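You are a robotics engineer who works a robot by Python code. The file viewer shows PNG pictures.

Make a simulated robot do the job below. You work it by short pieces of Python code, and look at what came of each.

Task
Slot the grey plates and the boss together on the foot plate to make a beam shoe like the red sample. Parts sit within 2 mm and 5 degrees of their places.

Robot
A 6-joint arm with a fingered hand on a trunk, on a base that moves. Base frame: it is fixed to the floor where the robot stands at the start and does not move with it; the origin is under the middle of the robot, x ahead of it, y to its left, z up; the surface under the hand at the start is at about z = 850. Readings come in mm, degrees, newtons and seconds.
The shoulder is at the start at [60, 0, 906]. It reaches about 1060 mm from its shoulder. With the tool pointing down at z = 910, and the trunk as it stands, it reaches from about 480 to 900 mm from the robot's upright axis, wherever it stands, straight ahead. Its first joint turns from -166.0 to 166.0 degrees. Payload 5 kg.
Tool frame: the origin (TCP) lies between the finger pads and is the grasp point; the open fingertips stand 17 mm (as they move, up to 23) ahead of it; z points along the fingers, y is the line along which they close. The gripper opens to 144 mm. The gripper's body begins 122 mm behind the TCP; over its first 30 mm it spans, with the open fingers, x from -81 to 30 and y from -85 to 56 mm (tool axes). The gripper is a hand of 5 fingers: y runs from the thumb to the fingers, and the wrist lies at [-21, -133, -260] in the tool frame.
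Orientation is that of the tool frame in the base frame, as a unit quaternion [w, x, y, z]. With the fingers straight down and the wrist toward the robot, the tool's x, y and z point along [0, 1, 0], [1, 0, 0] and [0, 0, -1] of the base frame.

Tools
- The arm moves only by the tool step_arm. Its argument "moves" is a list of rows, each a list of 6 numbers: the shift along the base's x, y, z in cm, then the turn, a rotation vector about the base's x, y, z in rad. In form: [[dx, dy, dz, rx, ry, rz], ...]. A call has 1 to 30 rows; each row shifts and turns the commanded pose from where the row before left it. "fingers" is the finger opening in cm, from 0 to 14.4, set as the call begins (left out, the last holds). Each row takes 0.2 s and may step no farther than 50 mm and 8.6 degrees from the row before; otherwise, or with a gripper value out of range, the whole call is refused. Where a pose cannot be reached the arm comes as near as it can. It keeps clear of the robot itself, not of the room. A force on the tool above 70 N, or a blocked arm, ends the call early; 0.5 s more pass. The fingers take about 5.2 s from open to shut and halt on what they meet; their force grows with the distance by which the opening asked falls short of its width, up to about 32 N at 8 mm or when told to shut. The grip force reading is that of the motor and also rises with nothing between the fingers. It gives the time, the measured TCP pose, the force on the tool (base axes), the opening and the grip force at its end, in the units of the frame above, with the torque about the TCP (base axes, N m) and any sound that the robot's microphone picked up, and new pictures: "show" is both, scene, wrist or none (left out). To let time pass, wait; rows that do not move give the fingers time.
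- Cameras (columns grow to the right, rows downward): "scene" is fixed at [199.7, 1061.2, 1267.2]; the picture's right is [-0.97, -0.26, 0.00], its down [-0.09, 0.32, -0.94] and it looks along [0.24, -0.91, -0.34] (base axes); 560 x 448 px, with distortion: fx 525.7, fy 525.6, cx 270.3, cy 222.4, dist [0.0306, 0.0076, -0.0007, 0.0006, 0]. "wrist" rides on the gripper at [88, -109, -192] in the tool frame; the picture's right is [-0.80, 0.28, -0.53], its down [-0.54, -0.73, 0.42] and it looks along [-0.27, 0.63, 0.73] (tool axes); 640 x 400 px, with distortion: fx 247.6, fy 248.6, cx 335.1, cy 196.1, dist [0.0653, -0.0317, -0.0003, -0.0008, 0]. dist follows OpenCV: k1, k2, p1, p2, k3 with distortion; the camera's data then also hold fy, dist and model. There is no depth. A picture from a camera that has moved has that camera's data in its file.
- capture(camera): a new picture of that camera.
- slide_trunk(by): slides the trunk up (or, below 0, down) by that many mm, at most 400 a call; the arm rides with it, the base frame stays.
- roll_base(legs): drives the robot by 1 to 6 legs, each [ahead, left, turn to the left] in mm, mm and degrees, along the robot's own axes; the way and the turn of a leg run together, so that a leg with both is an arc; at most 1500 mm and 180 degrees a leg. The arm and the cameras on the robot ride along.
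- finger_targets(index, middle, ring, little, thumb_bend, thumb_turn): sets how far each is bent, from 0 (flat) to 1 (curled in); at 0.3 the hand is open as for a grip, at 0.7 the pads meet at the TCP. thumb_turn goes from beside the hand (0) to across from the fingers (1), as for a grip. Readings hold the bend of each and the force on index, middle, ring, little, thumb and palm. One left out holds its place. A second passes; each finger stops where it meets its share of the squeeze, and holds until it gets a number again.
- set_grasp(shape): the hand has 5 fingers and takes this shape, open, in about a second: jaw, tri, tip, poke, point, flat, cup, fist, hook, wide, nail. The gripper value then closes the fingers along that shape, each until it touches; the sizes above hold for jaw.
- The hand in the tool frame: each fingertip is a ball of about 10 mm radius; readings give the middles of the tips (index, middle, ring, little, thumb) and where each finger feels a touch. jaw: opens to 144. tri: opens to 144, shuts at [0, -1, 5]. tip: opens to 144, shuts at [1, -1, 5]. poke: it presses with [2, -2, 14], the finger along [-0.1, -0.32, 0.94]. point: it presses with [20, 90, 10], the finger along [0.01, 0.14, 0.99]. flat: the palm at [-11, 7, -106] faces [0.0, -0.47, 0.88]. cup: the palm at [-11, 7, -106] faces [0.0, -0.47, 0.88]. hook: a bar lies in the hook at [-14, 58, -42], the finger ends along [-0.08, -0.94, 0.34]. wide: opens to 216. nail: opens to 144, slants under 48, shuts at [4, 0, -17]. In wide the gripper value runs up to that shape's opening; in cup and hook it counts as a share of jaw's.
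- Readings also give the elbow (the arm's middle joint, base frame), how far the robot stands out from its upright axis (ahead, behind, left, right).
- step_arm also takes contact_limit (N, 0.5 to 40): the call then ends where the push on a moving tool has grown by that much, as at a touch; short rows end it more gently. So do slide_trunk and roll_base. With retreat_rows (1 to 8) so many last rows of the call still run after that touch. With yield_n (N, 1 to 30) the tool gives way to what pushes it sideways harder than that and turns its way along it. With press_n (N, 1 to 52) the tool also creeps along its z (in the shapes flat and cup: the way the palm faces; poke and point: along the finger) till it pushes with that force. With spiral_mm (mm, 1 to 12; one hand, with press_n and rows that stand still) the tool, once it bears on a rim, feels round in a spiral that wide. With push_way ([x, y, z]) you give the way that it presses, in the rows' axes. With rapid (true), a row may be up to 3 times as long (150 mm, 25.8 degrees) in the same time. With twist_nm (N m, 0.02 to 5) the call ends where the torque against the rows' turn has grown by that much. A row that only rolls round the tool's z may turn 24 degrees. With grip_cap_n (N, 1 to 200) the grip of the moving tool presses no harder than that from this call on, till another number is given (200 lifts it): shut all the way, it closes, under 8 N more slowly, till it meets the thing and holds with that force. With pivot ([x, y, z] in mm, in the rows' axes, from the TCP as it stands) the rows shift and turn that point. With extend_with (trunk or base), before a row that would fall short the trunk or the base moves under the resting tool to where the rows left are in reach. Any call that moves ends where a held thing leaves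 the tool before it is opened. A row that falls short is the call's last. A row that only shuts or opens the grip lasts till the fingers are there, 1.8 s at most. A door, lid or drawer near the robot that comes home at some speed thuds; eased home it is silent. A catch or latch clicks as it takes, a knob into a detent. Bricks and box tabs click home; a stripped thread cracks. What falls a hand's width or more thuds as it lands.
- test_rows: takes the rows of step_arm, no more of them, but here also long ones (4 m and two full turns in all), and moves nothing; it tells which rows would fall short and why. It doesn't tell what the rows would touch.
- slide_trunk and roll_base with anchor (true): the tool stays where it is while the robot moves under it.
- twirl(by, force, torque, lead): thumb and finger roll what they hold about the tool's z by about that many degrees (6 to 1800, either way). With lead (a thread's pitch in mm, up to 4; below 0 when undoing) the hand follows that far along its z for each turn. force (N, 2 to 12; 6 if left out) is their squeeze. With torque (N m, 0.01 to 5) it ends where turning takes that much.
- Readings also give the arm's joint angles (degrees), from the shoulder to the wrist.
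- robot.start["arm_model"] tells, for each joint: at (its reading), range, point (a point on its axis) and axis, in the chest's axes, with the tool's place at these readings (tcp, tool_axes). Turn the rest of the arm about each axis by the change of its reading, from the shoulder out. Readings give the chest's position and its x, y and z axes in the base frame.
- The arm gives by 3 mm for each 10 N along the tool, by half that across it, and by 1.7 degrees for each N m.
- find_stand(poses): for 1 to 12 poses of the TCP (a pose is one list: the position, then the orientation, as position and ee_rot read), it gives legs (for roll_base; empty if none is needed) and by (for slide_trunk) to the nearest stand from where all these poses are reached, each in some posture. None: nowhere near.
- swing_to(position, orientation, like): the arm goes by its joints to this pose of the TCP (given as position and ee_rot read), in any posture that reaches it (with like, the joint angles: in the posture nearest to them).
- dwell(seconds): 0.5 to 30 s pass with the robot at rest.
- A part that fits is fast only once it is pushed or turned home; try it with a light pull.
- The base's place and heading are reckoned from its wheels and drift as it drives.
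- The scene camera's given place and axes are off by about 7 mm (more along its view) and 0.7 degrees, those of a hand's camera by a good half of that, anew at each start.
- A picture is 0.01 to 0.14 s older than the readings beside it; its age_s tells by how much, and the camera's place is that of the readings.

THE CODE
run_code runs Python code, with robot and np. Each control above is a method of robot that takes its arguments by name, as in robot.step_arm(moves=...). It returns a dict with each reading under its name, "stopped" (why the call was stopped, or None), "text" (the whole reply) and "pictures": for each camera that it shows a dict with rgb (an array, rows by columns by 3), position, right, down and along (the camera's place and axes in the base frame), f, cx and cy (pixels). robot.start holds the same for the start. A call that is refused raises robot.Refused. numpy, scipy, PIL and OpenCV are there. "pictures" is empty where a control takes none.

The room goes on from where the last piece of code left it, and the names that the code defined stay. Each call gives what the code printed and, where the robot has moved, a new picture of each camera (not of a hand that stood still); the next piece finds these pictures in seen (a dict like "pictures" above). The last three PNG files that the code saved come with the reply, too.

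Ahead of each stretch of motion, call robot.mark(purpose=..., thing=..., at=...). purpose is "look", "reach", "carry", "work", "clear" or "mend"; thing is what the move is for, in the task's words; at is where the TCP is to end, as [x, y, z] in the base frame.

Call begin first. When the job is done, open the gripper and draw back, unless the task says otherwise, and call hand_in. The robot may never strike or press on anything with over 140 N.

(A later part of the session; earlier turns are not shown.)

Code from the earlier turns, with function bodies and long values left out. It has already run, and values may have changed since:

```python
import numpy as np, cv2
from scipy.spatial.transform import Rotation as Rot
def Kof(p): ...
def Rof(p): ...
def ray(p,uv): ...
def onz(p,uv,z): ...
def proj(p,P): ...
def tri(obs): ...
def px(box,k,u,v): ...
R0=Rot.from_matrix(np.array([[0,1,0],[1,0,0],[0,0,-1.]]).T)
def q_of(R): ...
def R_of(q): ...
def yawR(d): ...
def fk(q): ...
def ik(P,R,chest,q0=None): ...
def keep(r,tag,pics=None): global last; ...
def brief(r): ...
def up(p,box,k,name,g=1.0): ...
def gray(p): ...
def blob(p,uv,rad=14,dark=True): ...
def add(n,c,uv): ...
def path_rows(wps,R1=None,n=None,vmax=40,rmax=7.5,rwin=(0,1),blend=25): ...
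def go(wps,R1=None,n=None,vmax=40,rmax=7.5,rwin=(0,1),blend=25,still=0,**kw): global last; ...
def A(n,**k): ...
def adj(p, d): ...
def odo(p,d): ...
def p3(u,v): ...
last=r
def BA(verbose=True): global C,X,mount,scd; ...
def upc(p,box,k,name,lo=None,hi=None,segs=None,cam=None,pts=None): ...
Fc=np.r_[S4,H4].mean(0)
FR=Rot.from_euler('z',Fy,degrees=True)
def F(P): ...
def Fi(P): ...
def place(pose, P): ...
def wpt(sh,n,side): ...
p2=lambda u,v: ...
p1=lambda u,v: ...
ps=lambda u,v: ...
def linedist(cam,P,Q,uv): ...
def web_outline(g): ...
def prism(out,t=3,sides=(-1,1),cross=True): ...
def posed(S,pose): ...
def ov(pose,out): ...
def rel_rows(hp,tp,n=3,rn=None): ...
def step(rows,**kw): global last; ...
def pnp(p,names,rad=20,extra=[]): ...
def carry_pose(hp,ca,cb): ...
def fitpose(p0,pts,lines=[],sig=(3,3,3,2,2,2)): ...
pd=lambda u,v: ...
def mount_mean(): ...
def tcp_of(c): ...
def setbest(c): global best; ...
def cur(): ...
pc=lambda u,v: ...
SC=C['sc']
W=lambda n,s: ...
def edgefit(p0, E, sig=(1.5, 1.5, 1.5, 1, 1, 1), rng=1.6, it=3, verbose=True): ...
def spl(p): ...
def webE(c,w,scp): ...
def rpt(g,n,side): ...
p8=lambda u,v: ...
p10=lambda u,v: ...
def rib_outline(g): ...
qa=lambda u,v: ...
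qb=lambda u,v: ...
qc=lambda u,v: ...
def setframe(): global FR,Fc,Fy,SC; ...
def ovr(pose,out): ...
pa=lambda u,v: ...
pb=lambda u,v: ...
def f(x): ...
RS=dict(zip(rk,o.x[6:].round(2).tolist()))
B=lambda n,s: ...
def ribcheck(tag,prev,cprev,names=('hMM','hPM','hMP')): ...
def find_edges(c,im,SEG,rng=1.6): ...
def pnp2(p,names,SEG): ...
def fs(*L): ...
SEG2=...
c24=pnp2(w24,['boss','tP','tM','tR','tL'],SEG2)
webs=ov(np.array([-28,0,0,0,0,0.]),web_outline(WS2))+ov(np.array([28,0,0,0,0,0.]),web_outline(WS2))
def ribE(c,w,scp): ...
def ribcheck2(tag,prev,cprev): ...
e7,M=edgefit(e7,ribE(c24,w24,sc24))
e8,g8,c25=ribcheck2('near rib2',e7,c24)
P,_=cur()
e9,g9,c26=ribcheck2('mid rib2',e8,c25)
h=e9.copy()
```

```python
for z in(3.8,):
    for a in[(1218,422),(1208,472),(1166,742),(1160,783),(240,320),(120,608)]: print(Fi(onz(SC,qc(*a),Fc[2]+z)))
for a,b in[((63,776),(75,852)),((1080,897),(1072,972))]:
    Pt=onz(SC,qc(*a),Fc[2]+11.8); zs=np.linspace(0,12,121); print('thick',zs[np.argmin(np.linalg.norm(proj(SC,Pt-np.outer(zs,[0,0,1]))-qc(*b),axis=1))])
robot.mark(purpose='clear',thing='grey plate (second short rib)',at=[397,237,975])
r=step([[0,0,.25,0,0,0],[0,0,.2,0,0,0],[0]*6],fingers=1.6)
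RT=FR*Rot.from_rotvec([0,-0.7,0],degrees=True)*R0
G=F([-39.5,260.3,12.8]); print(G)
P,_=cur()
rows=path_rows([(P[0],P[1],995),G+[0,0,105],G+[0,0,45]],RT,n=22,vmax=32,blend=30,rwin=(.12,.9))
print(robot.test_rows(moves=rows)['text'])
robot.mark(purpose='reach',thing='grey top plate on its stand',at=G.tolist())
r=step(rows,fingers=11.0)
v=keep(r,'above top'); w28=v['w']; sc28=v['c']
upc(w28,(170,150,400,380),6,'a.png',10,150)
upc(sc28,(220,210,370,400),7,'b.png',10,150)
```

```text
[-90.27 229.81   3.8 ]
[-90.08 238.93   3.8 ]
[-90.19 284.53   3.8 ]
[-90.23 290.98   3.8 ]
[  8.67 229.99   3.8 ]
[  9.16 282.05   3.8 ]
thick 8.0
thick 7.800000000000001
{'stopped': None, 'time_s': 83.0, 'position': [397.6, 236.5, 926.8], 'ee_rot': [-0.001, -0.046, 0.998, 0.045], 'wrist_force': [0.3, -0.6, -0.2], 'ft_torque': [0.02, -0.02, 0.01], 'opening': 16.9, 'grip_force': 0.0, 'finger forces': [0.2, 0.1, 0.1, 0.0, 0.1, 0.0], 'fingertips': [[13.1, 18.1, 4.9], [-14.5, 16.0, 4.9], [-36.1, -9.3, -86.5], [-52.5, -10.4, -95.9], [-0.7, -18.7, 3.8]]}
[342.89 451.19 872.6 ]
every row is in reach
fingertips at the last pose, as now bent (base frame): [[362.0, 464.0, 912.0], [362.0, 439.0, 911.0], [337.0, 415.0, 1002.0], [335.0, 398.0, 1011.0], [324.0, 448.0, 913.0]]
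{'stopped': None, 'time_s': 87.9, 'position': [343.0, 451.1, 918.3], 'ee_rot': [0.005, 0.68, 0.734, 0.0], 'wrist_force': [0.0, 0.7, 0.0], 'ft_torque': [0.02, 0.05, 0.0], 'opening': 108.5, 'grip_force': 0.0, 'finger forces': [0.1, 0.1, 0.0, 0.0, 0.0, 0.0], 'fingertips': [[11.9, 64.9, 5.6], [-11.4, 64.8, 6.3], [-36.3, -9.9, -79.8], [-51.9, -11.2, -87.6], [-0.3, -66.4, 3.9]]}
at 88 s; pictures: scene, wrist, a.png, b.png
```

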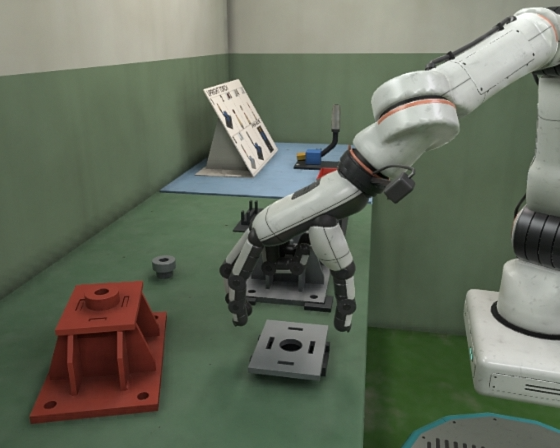

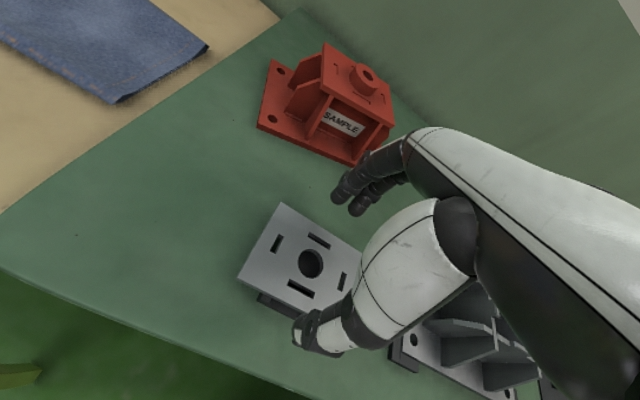

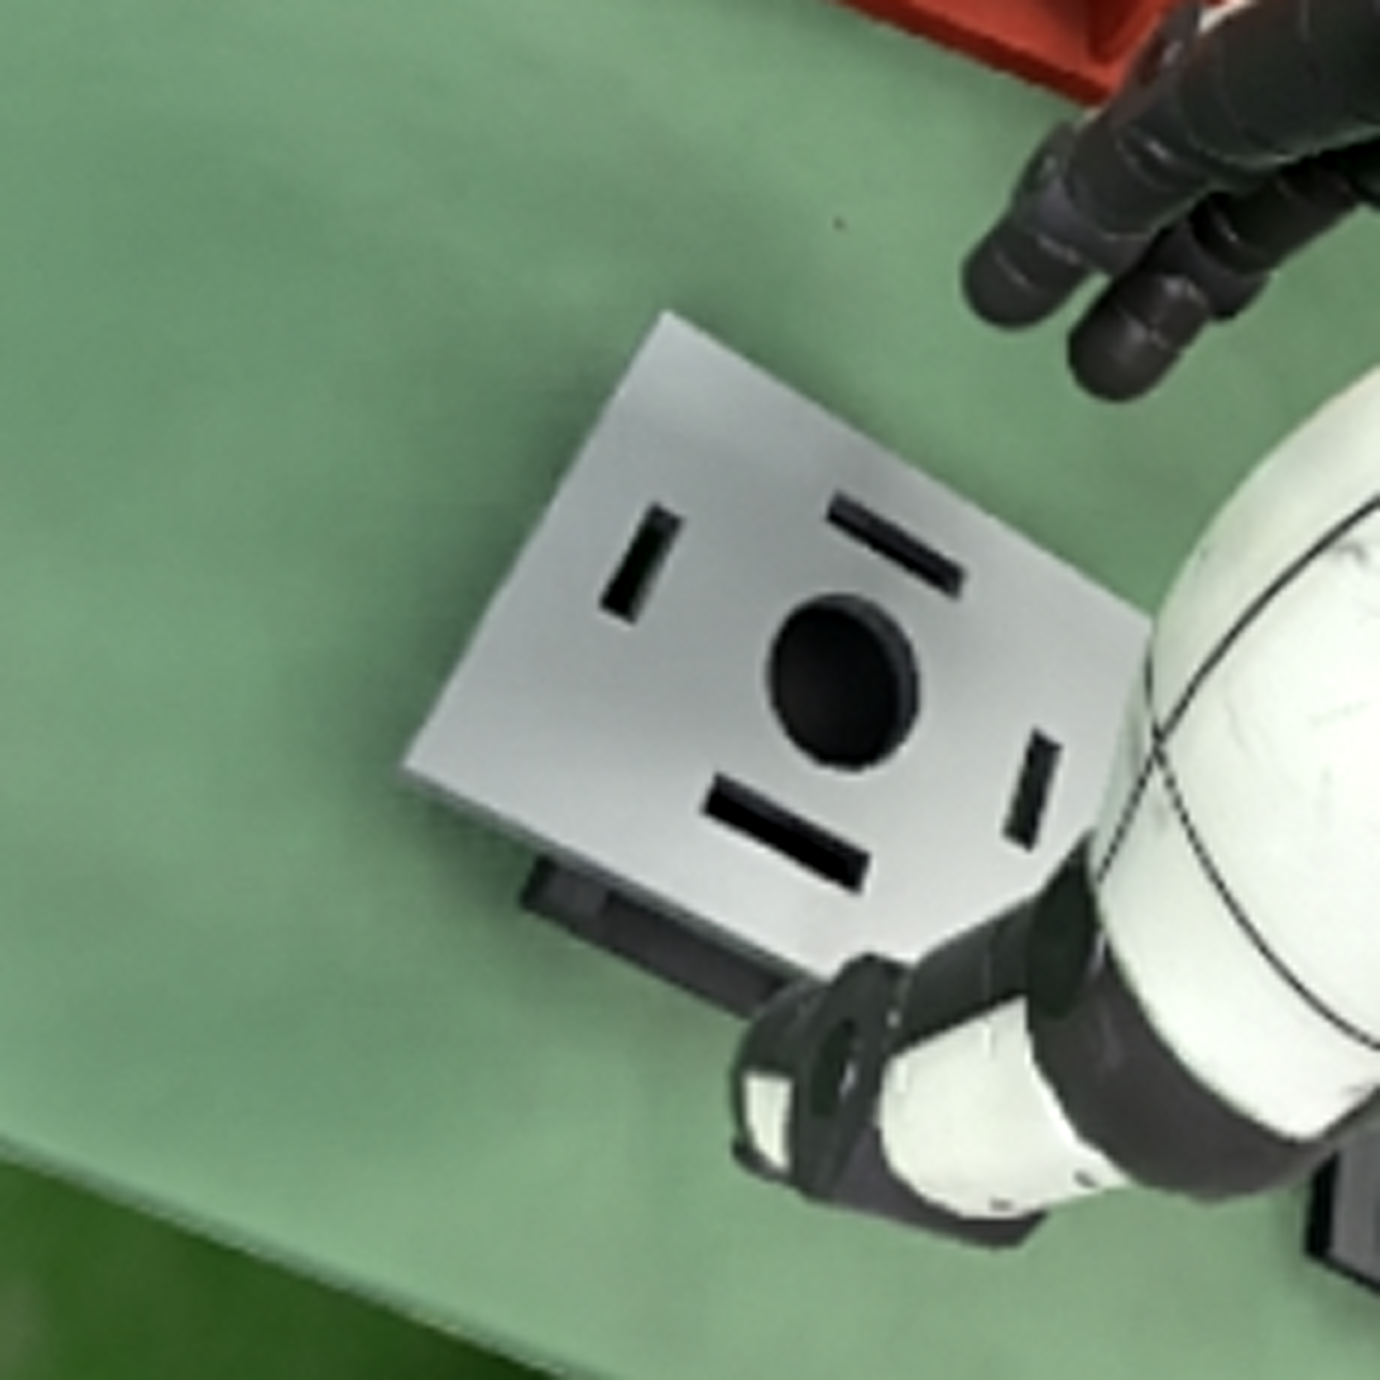

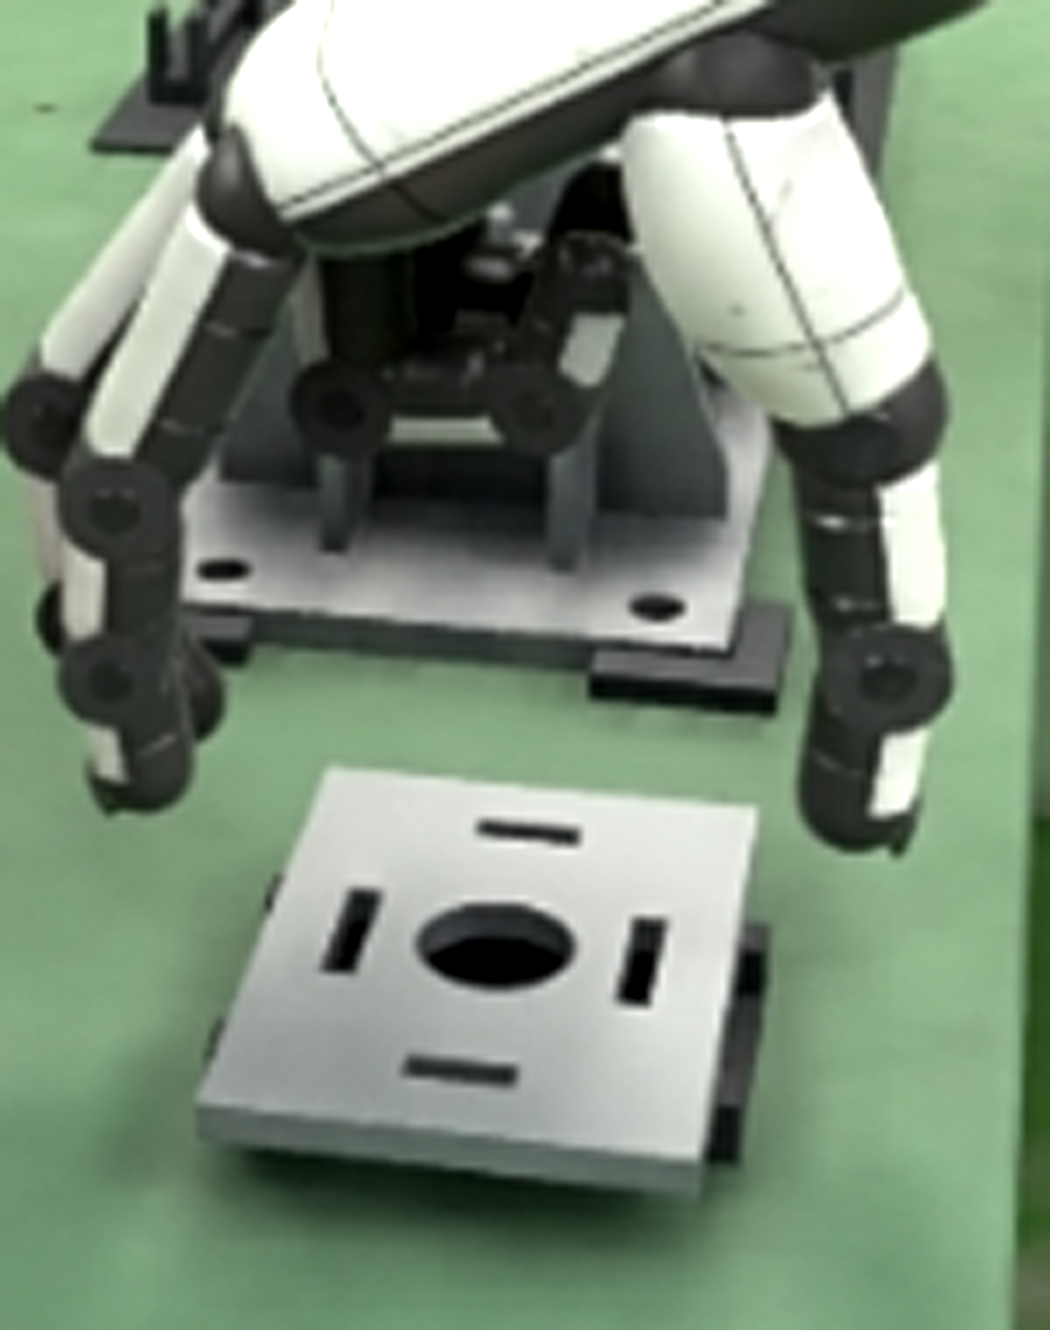

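```python
c28=pnp(w28,['tP','tM','tR','tL','hMP'],18); setbest(c28)
P,R=cur(); tips=P+R.apply(np.array(last['fingertips'])); print(Fi(tips))
x,e=tri([(c28,px((170,150),6,1012,277)),(SC,px((220,210),7,143,762))]); print(Fi(x),e)
print((proj(c28,tips)-(170,150)+.5)*6-.5); print((proj(SC,tips)-(220,210)+.5)*7-.5)
for a in [(657,502),(686,517),(632,627),(597,609),(837,492),(969,569),(958,602),(822,520),(845,592),(845,773),(767,680),(921,690),(666,308),(400,766)]: print(Fi(onz(c28,px((170,150),6,*a),Fc[2]+11.8))-[-40,259.85,0])
```

```text
pnp [ 0.56  0.13 -0.05  0.04 -0.03  0.1 ] [[0.1, 0.0], [0.0, 0.6], [-0.1, -0.1], [-0.0, -0.2], [-0.1, -0.0]]
tcp by camera [342.89 450.35 916.62] read [343.0, 451.1, 918.3]
[[  25.42  271.05   51.54]
 [  25.23  247.75   51.01]
 [ -50.13  223.79  136.81]
 [ -51.54  208.25  144.72]
 [-105.94  259.4    52.49]]
[ 25.8  272.16  51.18] [[0.1, -0.1], [0.1, 0.1]]
[[1018.08  280.27]
 [1113.78  349.87]
 [1567.49  657.1 ]
 [1718.54  717.25]
 [ 820.06 1075.42]]
[[146.94 758.36]
 [177.03 701.56]
 [585.98 276.52]
 [604.82 208.93]
 [850.28 791.46]]
[11.13 44.15 11.8 ]
[11.46 38.42 11.8 ]
[-10.27  38.31  11.8 ]
[-10.48  44.83  11.8 ]
[31.39 14.78 11.8 ]
[ 32.26 -15.98  11.8 ]
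[ 24.91 -16.01  11.8 ]
[24.73 15.35 11.8 ]
[14.65  5.97 11.8 ]
[-14.29  -6.16  11.8 ]
[-6.86 13.23 11.8 ]
[  5.73 -14.62  11.8 ]
[45.57 59.21 11.8 ]
[-44.74  59.72  11.8 ]
at 88 s; pictures: none, as the robot has not moved
```

```python
G=F([-39.4,259.7,13.3])
r=go([G],RT,n=7,fingers=10.4)
v=keep(r,'at top'); w29=v['w']; sc29=v['c']
c29=pnp(w29,['tP','tL','hMP'],18); setbest(c29)
P,R=cur(); tips=P+R.apply(np.array(last['fingertips'])); print(Fi(tips))
upc(w29,(210,140,420,360),6,'a.png',10,150)
upc(sc29,(220,290,360,400),9,'b.png',10,150)
```

```text
{'stopped': None, 'time_s': 89.7, 'position': [342.3, 451.1, 872.9], 'ee_rot': [0.004, 0.68, 0.734, 0.004], 'wrist_force': [-0.1, 0.1, 0.4], 'ft_torque': [-0.01, 0.02, 0.01], 'opening': 103.5, 'grip_force': 0.0, 'finger forces': [0.1, 0.1, 0.0, 0.0, 0.0, 0.1], 'fingertips': [[12.0, 62.2, 6.2], [-11.8, 62.1, 5.7], [-34.7, -10.3, -79.1], [-51.3, -10.9, -87.8], [0.9, -63.3, 3.7]]}
pnp [ 0.21 -0.05  0.13 -0.04  0.01  0.14] [[0.1, 0.2], [-0.0, -0.2], [-0.0, -0.0]]
tcp by camera [342.84 450.36 873.18] read [342.3, 451.1, 872.9]
[[  22.73  271.14    7.95]
 [  22.49  247.35    8.45]
 [ -51.08  224.83   92.34]
 [ -51.88  208.23  101.02]
 [-102.85  260.72    8.88]]
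at 90 s; pictures: scene, wrist, a.png, b.png
```

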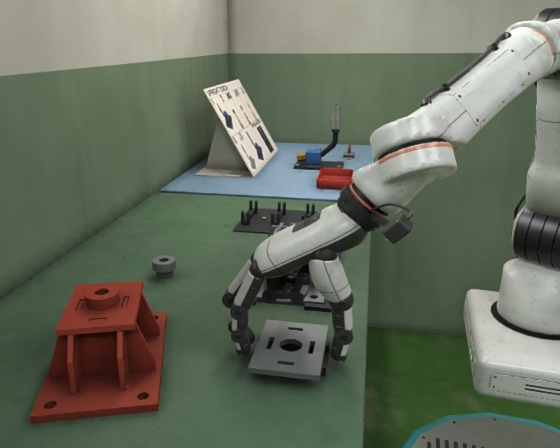

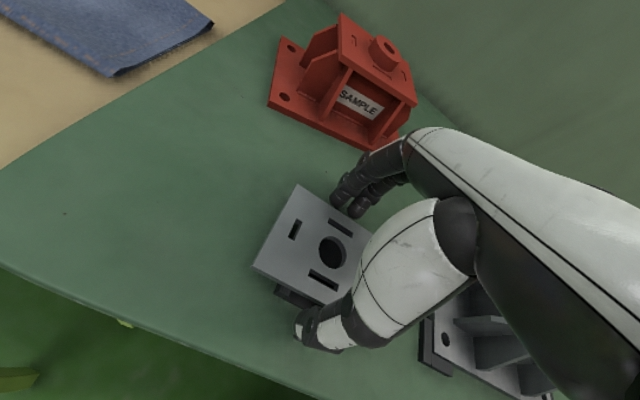

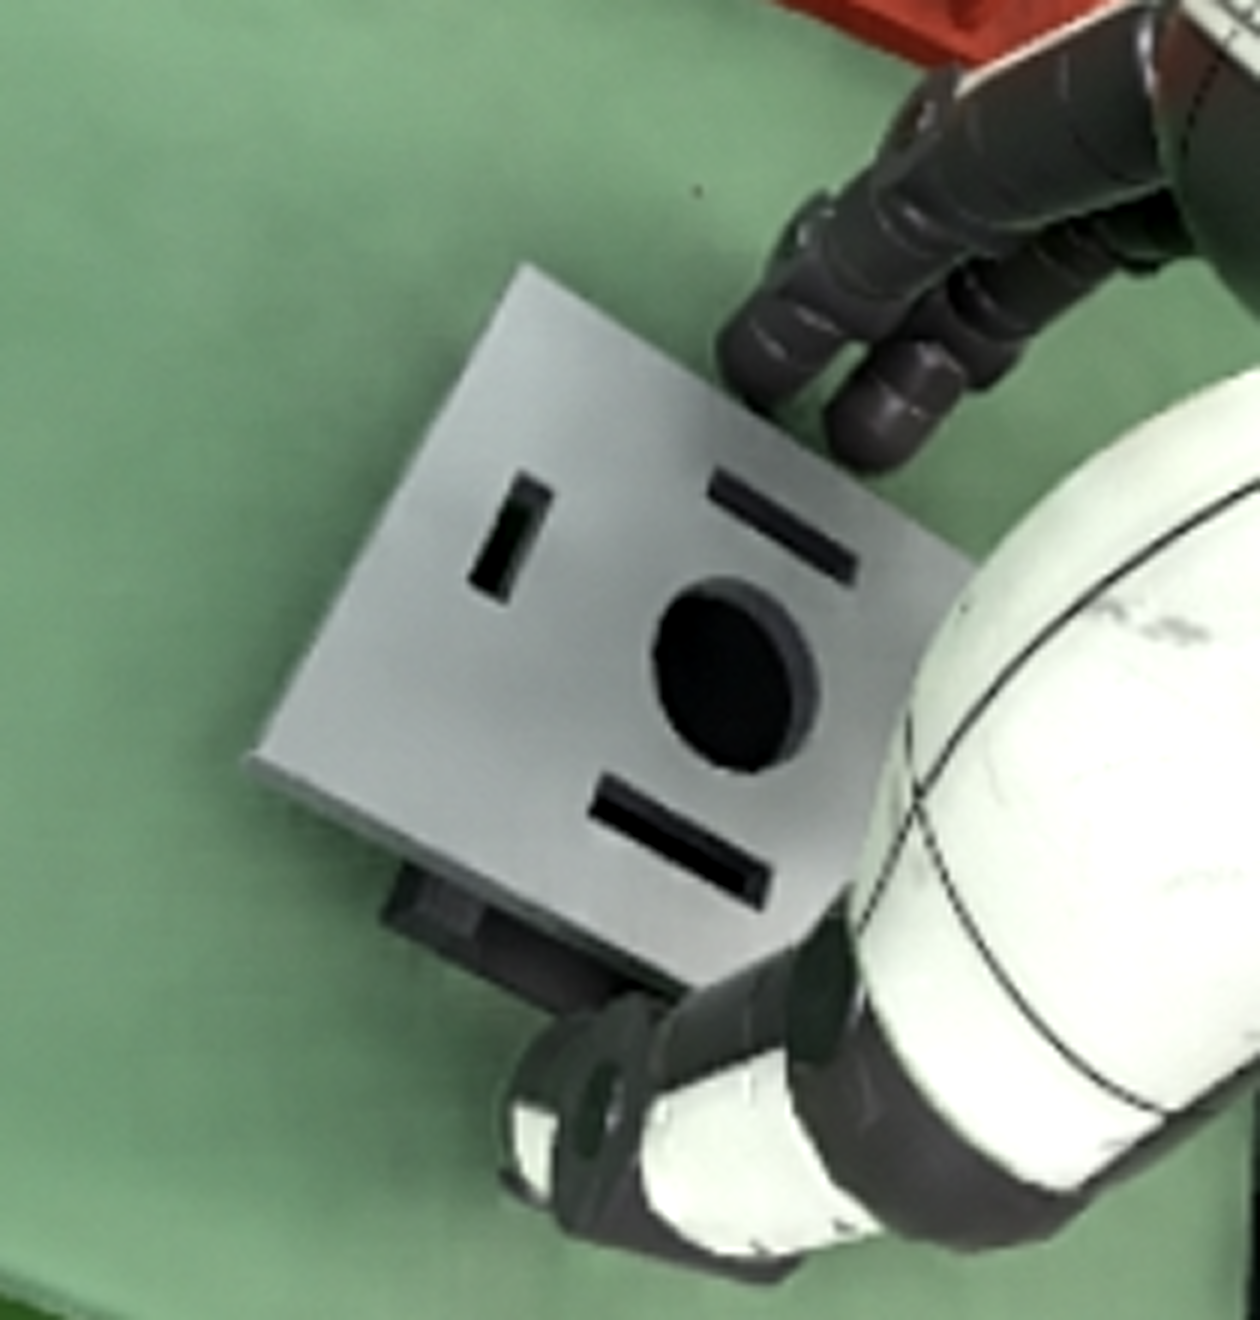

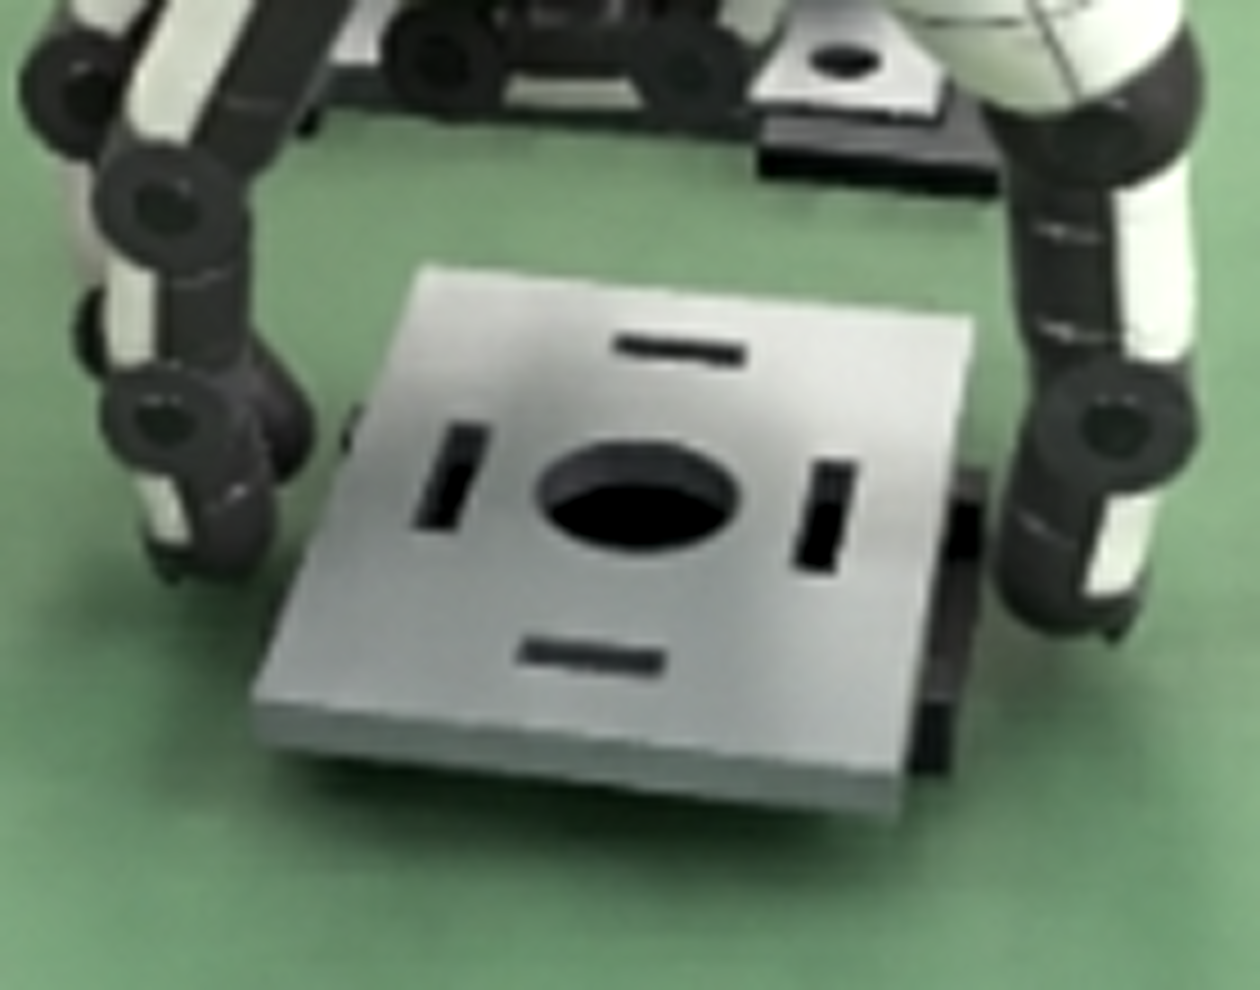

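```python
r=step([[0]*6],fingers=7.0); print(r['touch'])
v=keep(r,'grip top'); w30=v['w']; sc30=v['c']
upc(w30,(210,140,420,360),6,'a.png',10,150)
upc(sc30,(220,290,360,400),9,'b.png',10,150)
```

```text
{'stopped': None, 'time_s': 91.7, 'position': [344.2, 451.0, 874.1], 'ee_rot': [0.004, 0.677, 0.736, 0.006], 'wrist_force': [0.8, 0.6, -0.5], 'ft_torque': [0.03, 0.2, -0.05], 'opening': 80.9, 'grip_force': 31.9, 'finger forces': [15.3, 15.4, 0.0, 0.0, 30.7, 0.0], 'fingertips': [[12.7, 52.5, 5.9], [-11.3, 51.4, 5.2], [-35.7, -6.8, -94.1], [-53.3, -7.3, -99.6], [1.3, -53.8, 4.4]]}
mean force [-0.36, -0.06, -0.05]
[[12.9, 45.2, 6.3], [-12.1, 44.3, 4.6], None, None, [0.7, -44.8, 5.1]]
at 92 s; pictures: scene, wrist, a.png, b.png
```

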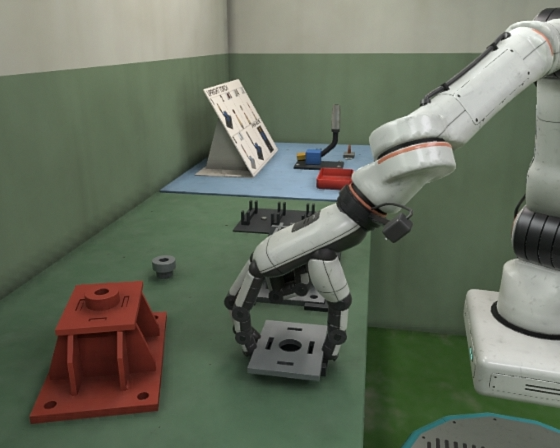

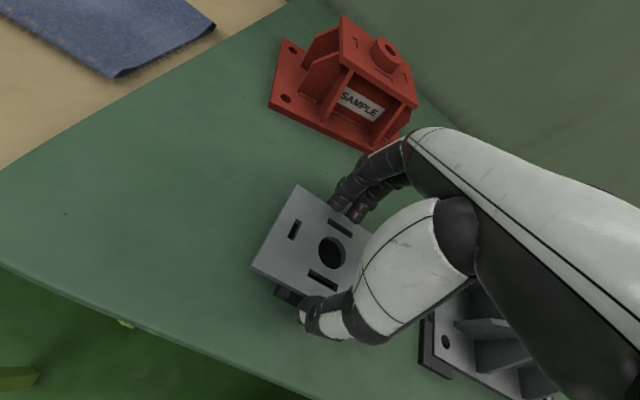

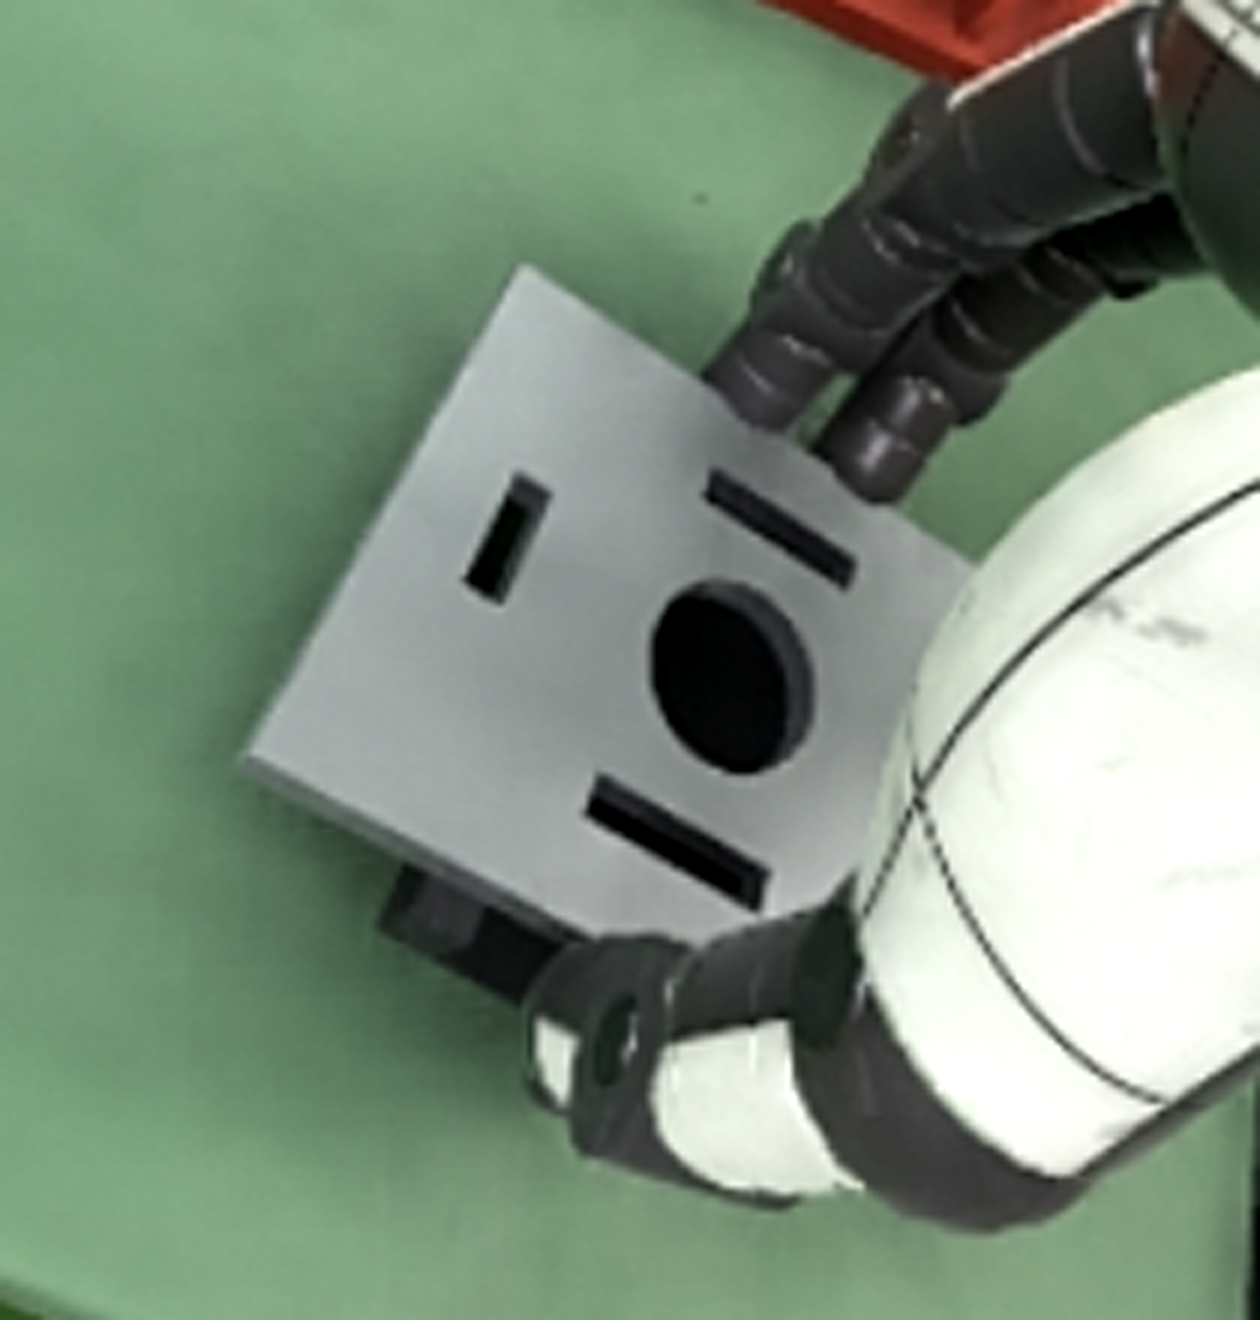

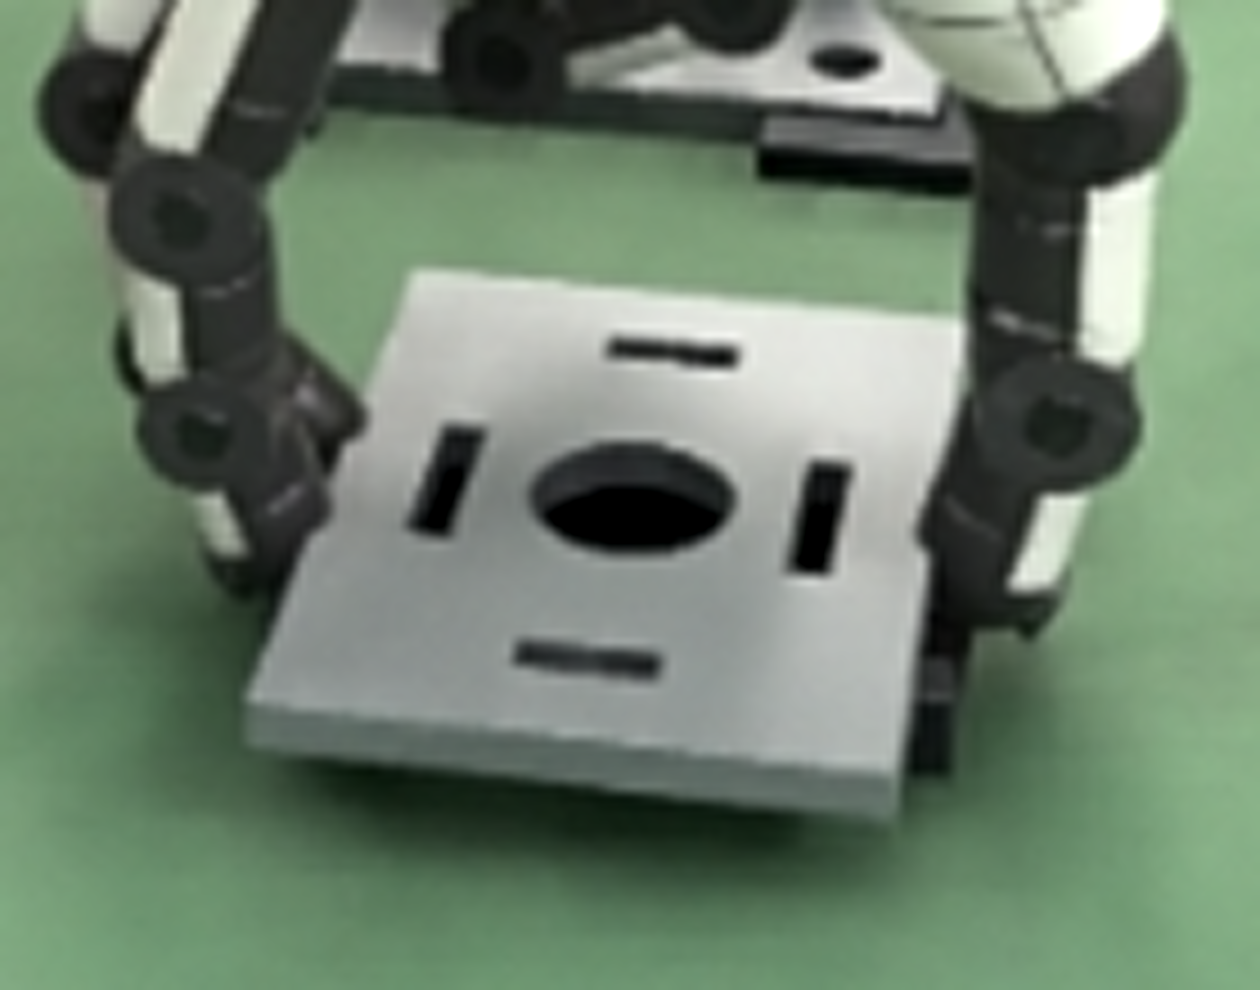

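```python
P,_=cur(); L=Fi(P); print(L)
robot.mark(purpose='carry',thing='grey top plate onto the four tabs',at=F([0.3,-0.5,79.7]).tolist())
r=go([F(L+[0,0,16])],n=3)
if r['stopped'] is None and r['wrist_force'][2]<-3.5 and r['finger forces'][4]>22:
    r=go([F([L[0],L[1],122]),F([0.3,-0.5,122]),F([0.3,-0.5,97])],RT,vmax=24,blend=40,still=2)
v=keep(r,'hover top'); w31=v['w']; sc31=v['c']; print(r['touch'])
upc(w31,(180,140,420,360),6,'a.png',10,150)
upc(sc31,(230,190,345,310),10,'b.png',10,170)
```

```text
[-38.21 260.01  14.3 ]
{'stopped': None, 'time_s': 92.8, 'position': [342.5, 453.5, 890.9], 'ee_rot': [0.006, 0.677, 0.736, 0.007], 'wrist_force': [1.2, -0.1, -5.4], 'ft_torque': [-0.02, 0.05, 0.0], 'opening': 80.6, 'grip_force': 32.6, 'finger forces': [14.9, 15.2, 0.0, 0.0, 30.1, 0.0], 'fingertips': [[12.7, 52.5, 5.9], [-11.3, 51.4, 5.2], [-35.7, -6.8, -94.1], [-53.1, -6.7, -100.5], [-0.2, -53.4, 5.4]]}
{'stopped': None, 'time_s': 96.9, 'position': [403.0, 191.3, 955.5], 'ee_rot': [0.003, 0.68, 0.733, 0.004], 'wrist_force': [-0.3, 0.1, -5.7], 'ft_torque': [-0.02, -0.03, 0.01], 'opening': 80.5, 'grip_force': 32.0, 'finger forces': [14.6, 15.1, 0.0, 0.0, 29.9, 0.0], 'fingertips': [[12.7, 52.5, 5.9], [-11.3, 51.4, 5.2], [-35.7, -6.8, -94.1], [-53.1, -6.7, -100.5], [-0.2, -53.4, 5.4]]}
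[[13.6, 44.4, 5.3], [-12.4, 45.8, 5.5], None, None, [0.7, -45.3, 5.3]]
at 97 s; pictures: scene, wrist, a.png, b.png
```

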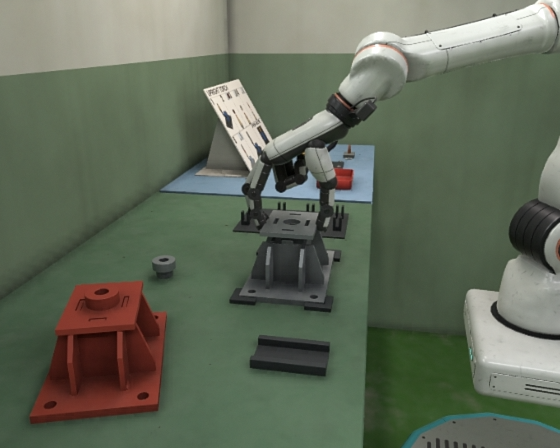

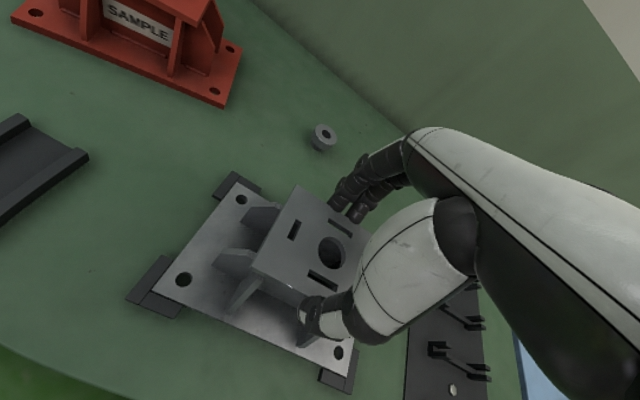

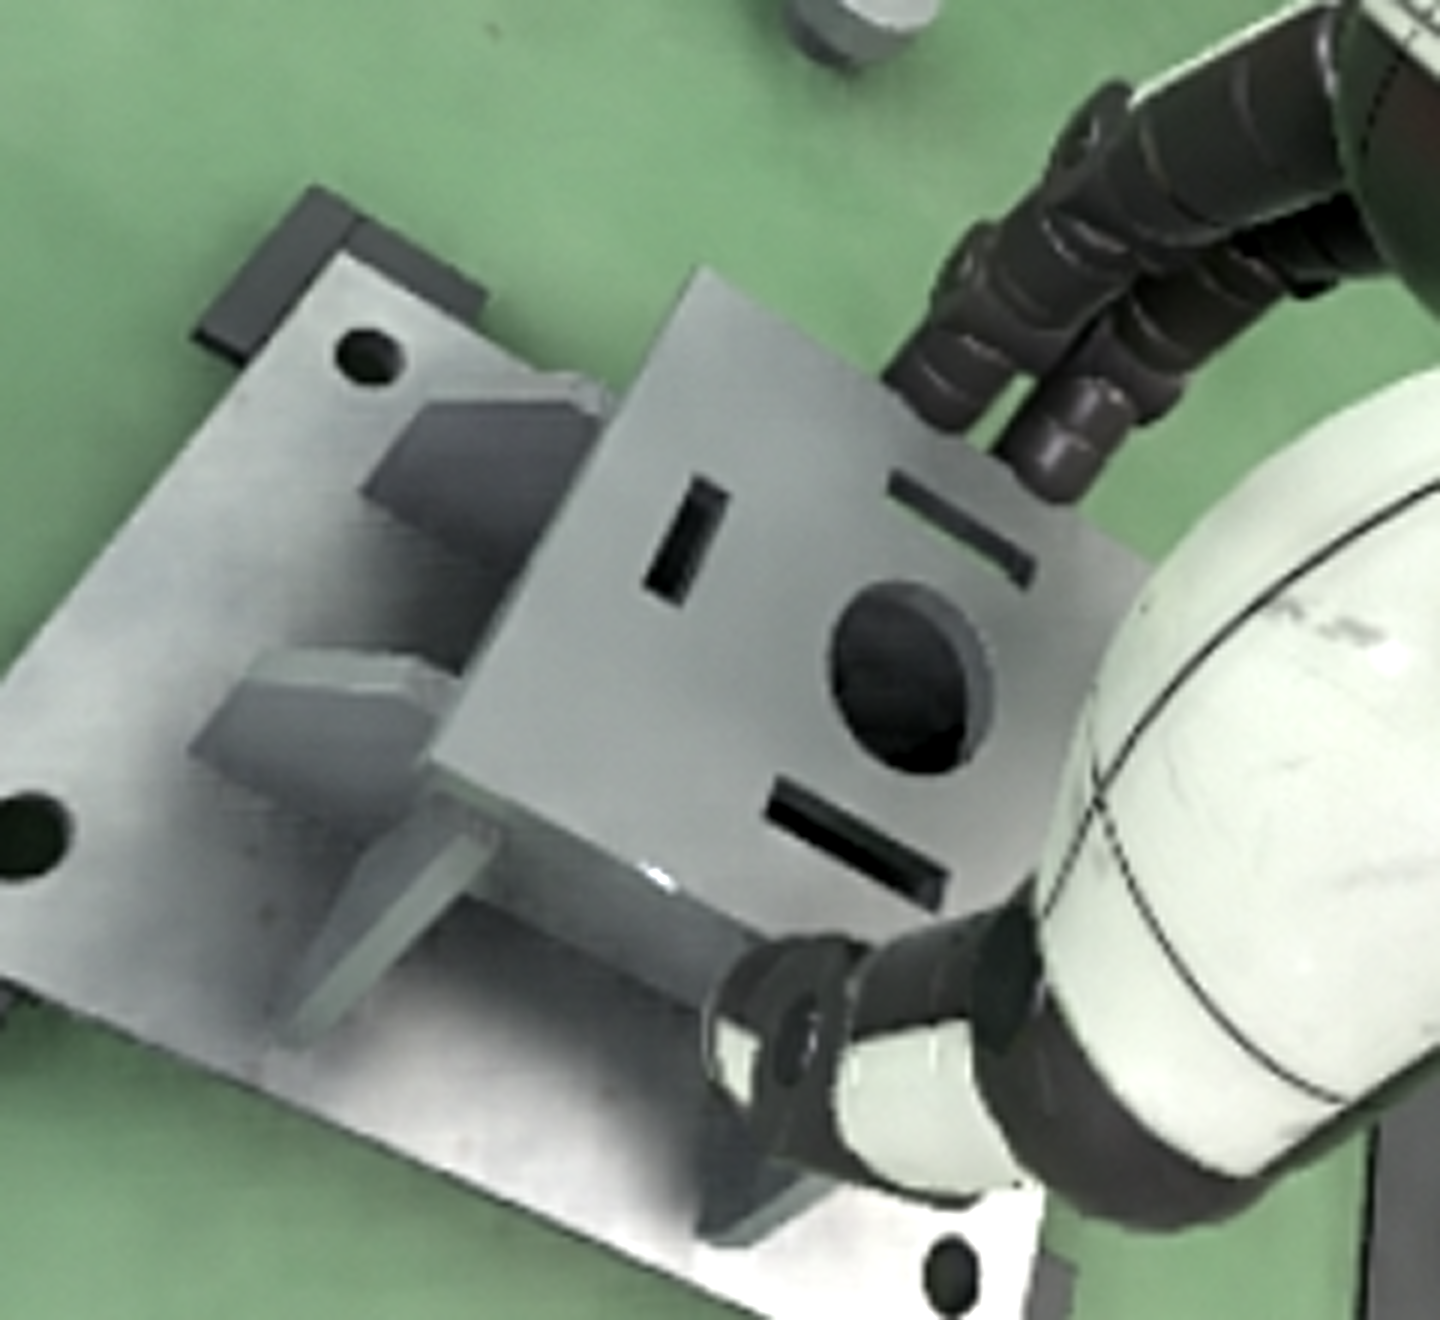

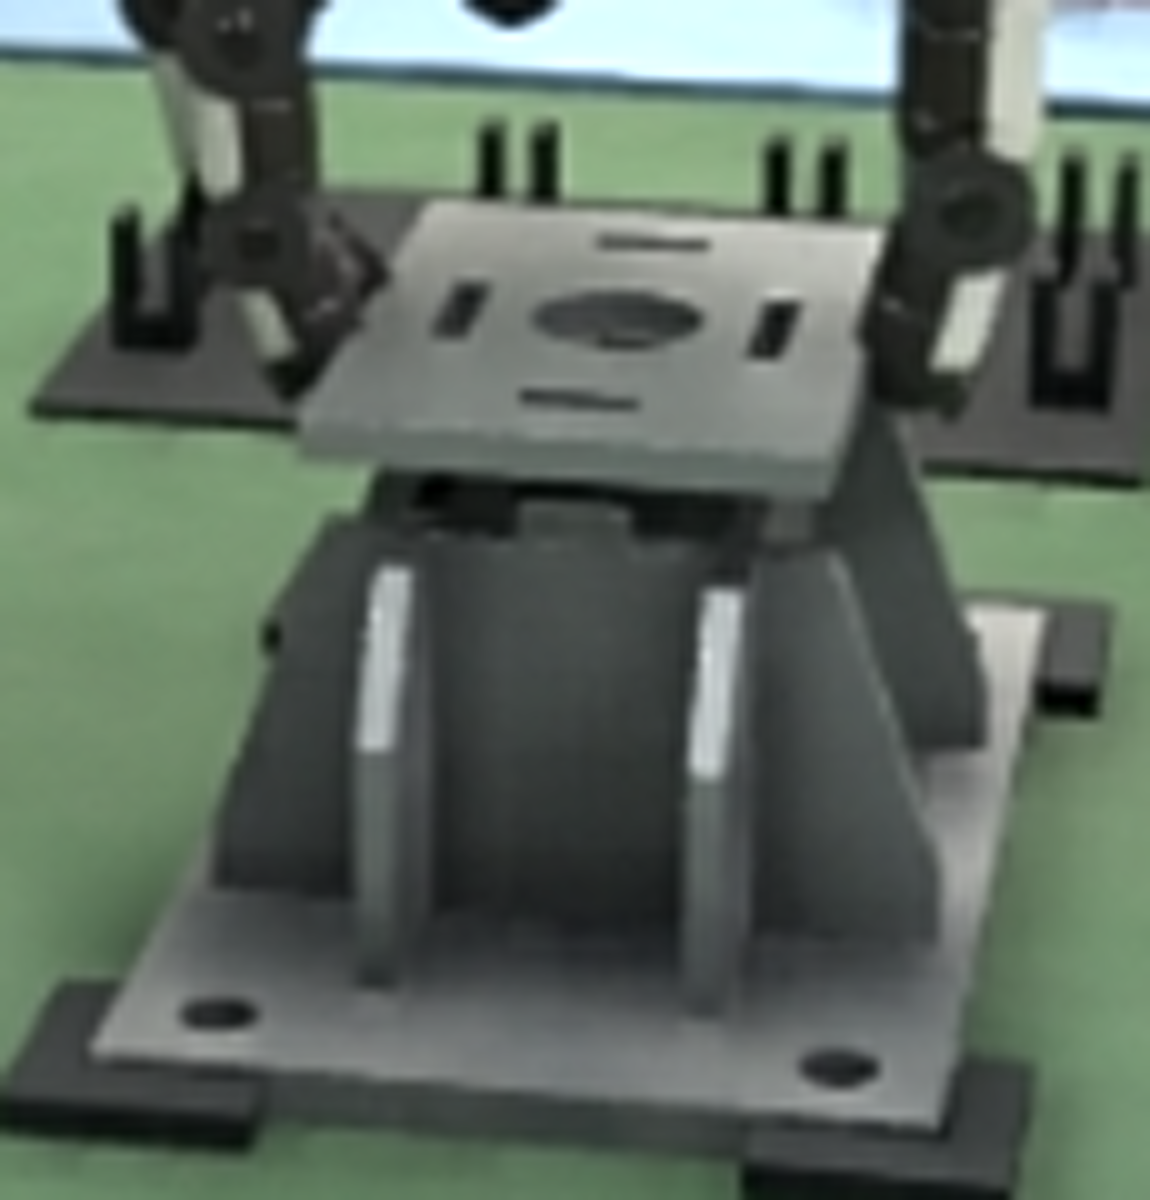

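```python
def rect(cx,cy,a,b,z=8): 
    c=[np.array([cx+i*a,cy+j*b,z],float) for i,j in((1,1),(-1,1),(-1,-1),(1,-1))]; return [(c[i],c[(i+1)%4]) for i in range(4)]
def circ(r,z,n=24,cx=0,cy=0):
    c=[np.array([cx+r*np.cos(a),cy+r*np.sin(a),z]) for a in np.linspace(0,2*np.pi,n+1)]; return list(zip(c[:-1],c[1:]))
TOP=rect(0,0,45,60)+rect(28,0,3.35,15.5)+rect(-28,0,3.35,15.5)+rect(0,42,10.5,3.3)+rect(0,-42,10.5,3.3)+circ(15.5,8)+rect(0,0,45,60,0)[:2]
def topE(c,w,scp,inner=True):
    spl(w);spl(scp); O=rect(0,0,45,60); E=[(c,w,*O[0],.02,.3,.3),(c,w,*O[3],.72,.97,.3),(c,w,*O[3],.2,.28,.3),(SC,scp,*O[2],.1,.9,.25),(SC,scp,*O[3],.03,.28,.25),(SC,scp,*O[3],.72,.97,.25),(SC,scp,*O[1],.7,.97,.3),(SC,scp,*O[0],.1,.9,.3),(SC,scp,*rect(0,0,45,60,0)[0],.2,.9,.3)]
    if inner:
        E+=[(c,w,a,b,.15,.85,.3) for a,b in rect(28,0,3.35,15.5)+rect(-28,0,3.35,15.5)+rect(0,42,10.5,3.3)]+[(SC,scp,a,b,.15,.85,.3) for a,b in (rect(28,0,3.35,15.5)+rect(-28,0,3.35,15.5))]
    E+=[(cc,ii,a,b,0,1,.4) for a,b in circ(15.55,8,16) for cc,ii in((c,w),(SC,scp))]
    return E
_=edgefit([-40,259.85,3.8,0,0,0],topE(c29,w29,sc29))
c31=pnp(w31,['hPP','hMP','hMM','boss'],13); setbest(c31)
g=carry_pose(_[0],c29,c31); print(g)
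e,M=edgefit(g,topE(c31,w31,sc31),sig=(3,3,3,2,2,2),rng=2.2); t1,M=edgefit(e,topE(c31,w31,sc31),rng=1.2)
ASM=webs+ovr(np.array([0,-42,0,0,0,0.]),rib_outline(RS))+ovr(np.array([0,42,0,0,0,0.]),rib_outline(RS))
upc(w31,(200,170,380,360),7,'a.png',10,150,[((255,0,255),posed(TOP,t1))]+ASM,c31,pts=[m[2] for m in M if m[0] is c31])
upc(sc31,(230,190,345,310),10,'b.png',10,170,[((255,0,255),posed(TOP,t1))]+ASM[-1:],SC,pts=[m[2] for m in M if m[0] is SC])
```

```text
edgefit [-39.67 259.66   3.78  -0.13   0.47  -0.34] sd [0.09 0.11 0.12 0.1  0.18 0.14] 98 rms 0.57
pnp [-0.18 -0.12 -0.28  0.01 -0.06 -0.02] [[0.1, -0.1], [-0.0, 0.0], [-0.0, 0.0], [-0.1, -0.0]]
tcp by camera [403.78 191.49 956.17] read [403.0, 191.3, 955.5]
[ 0.84 -3.22 86.78 -0.06  0.73 -0.17]
edgefit [ 0.92 -3.26 85.77 -0.19  0.1   0.06] sd [0.11 0.1  0.13 0.14 0.21 0.19] 88 rms 1.04
edgefit [ 0.9  -3.25 85.76 -0.17  0.1   0.01] sd [0.11 0.1  0.13 0.13 0.21 0.19] 88 rms 0.86
at 97 s; pictures: a.png, b.png
```

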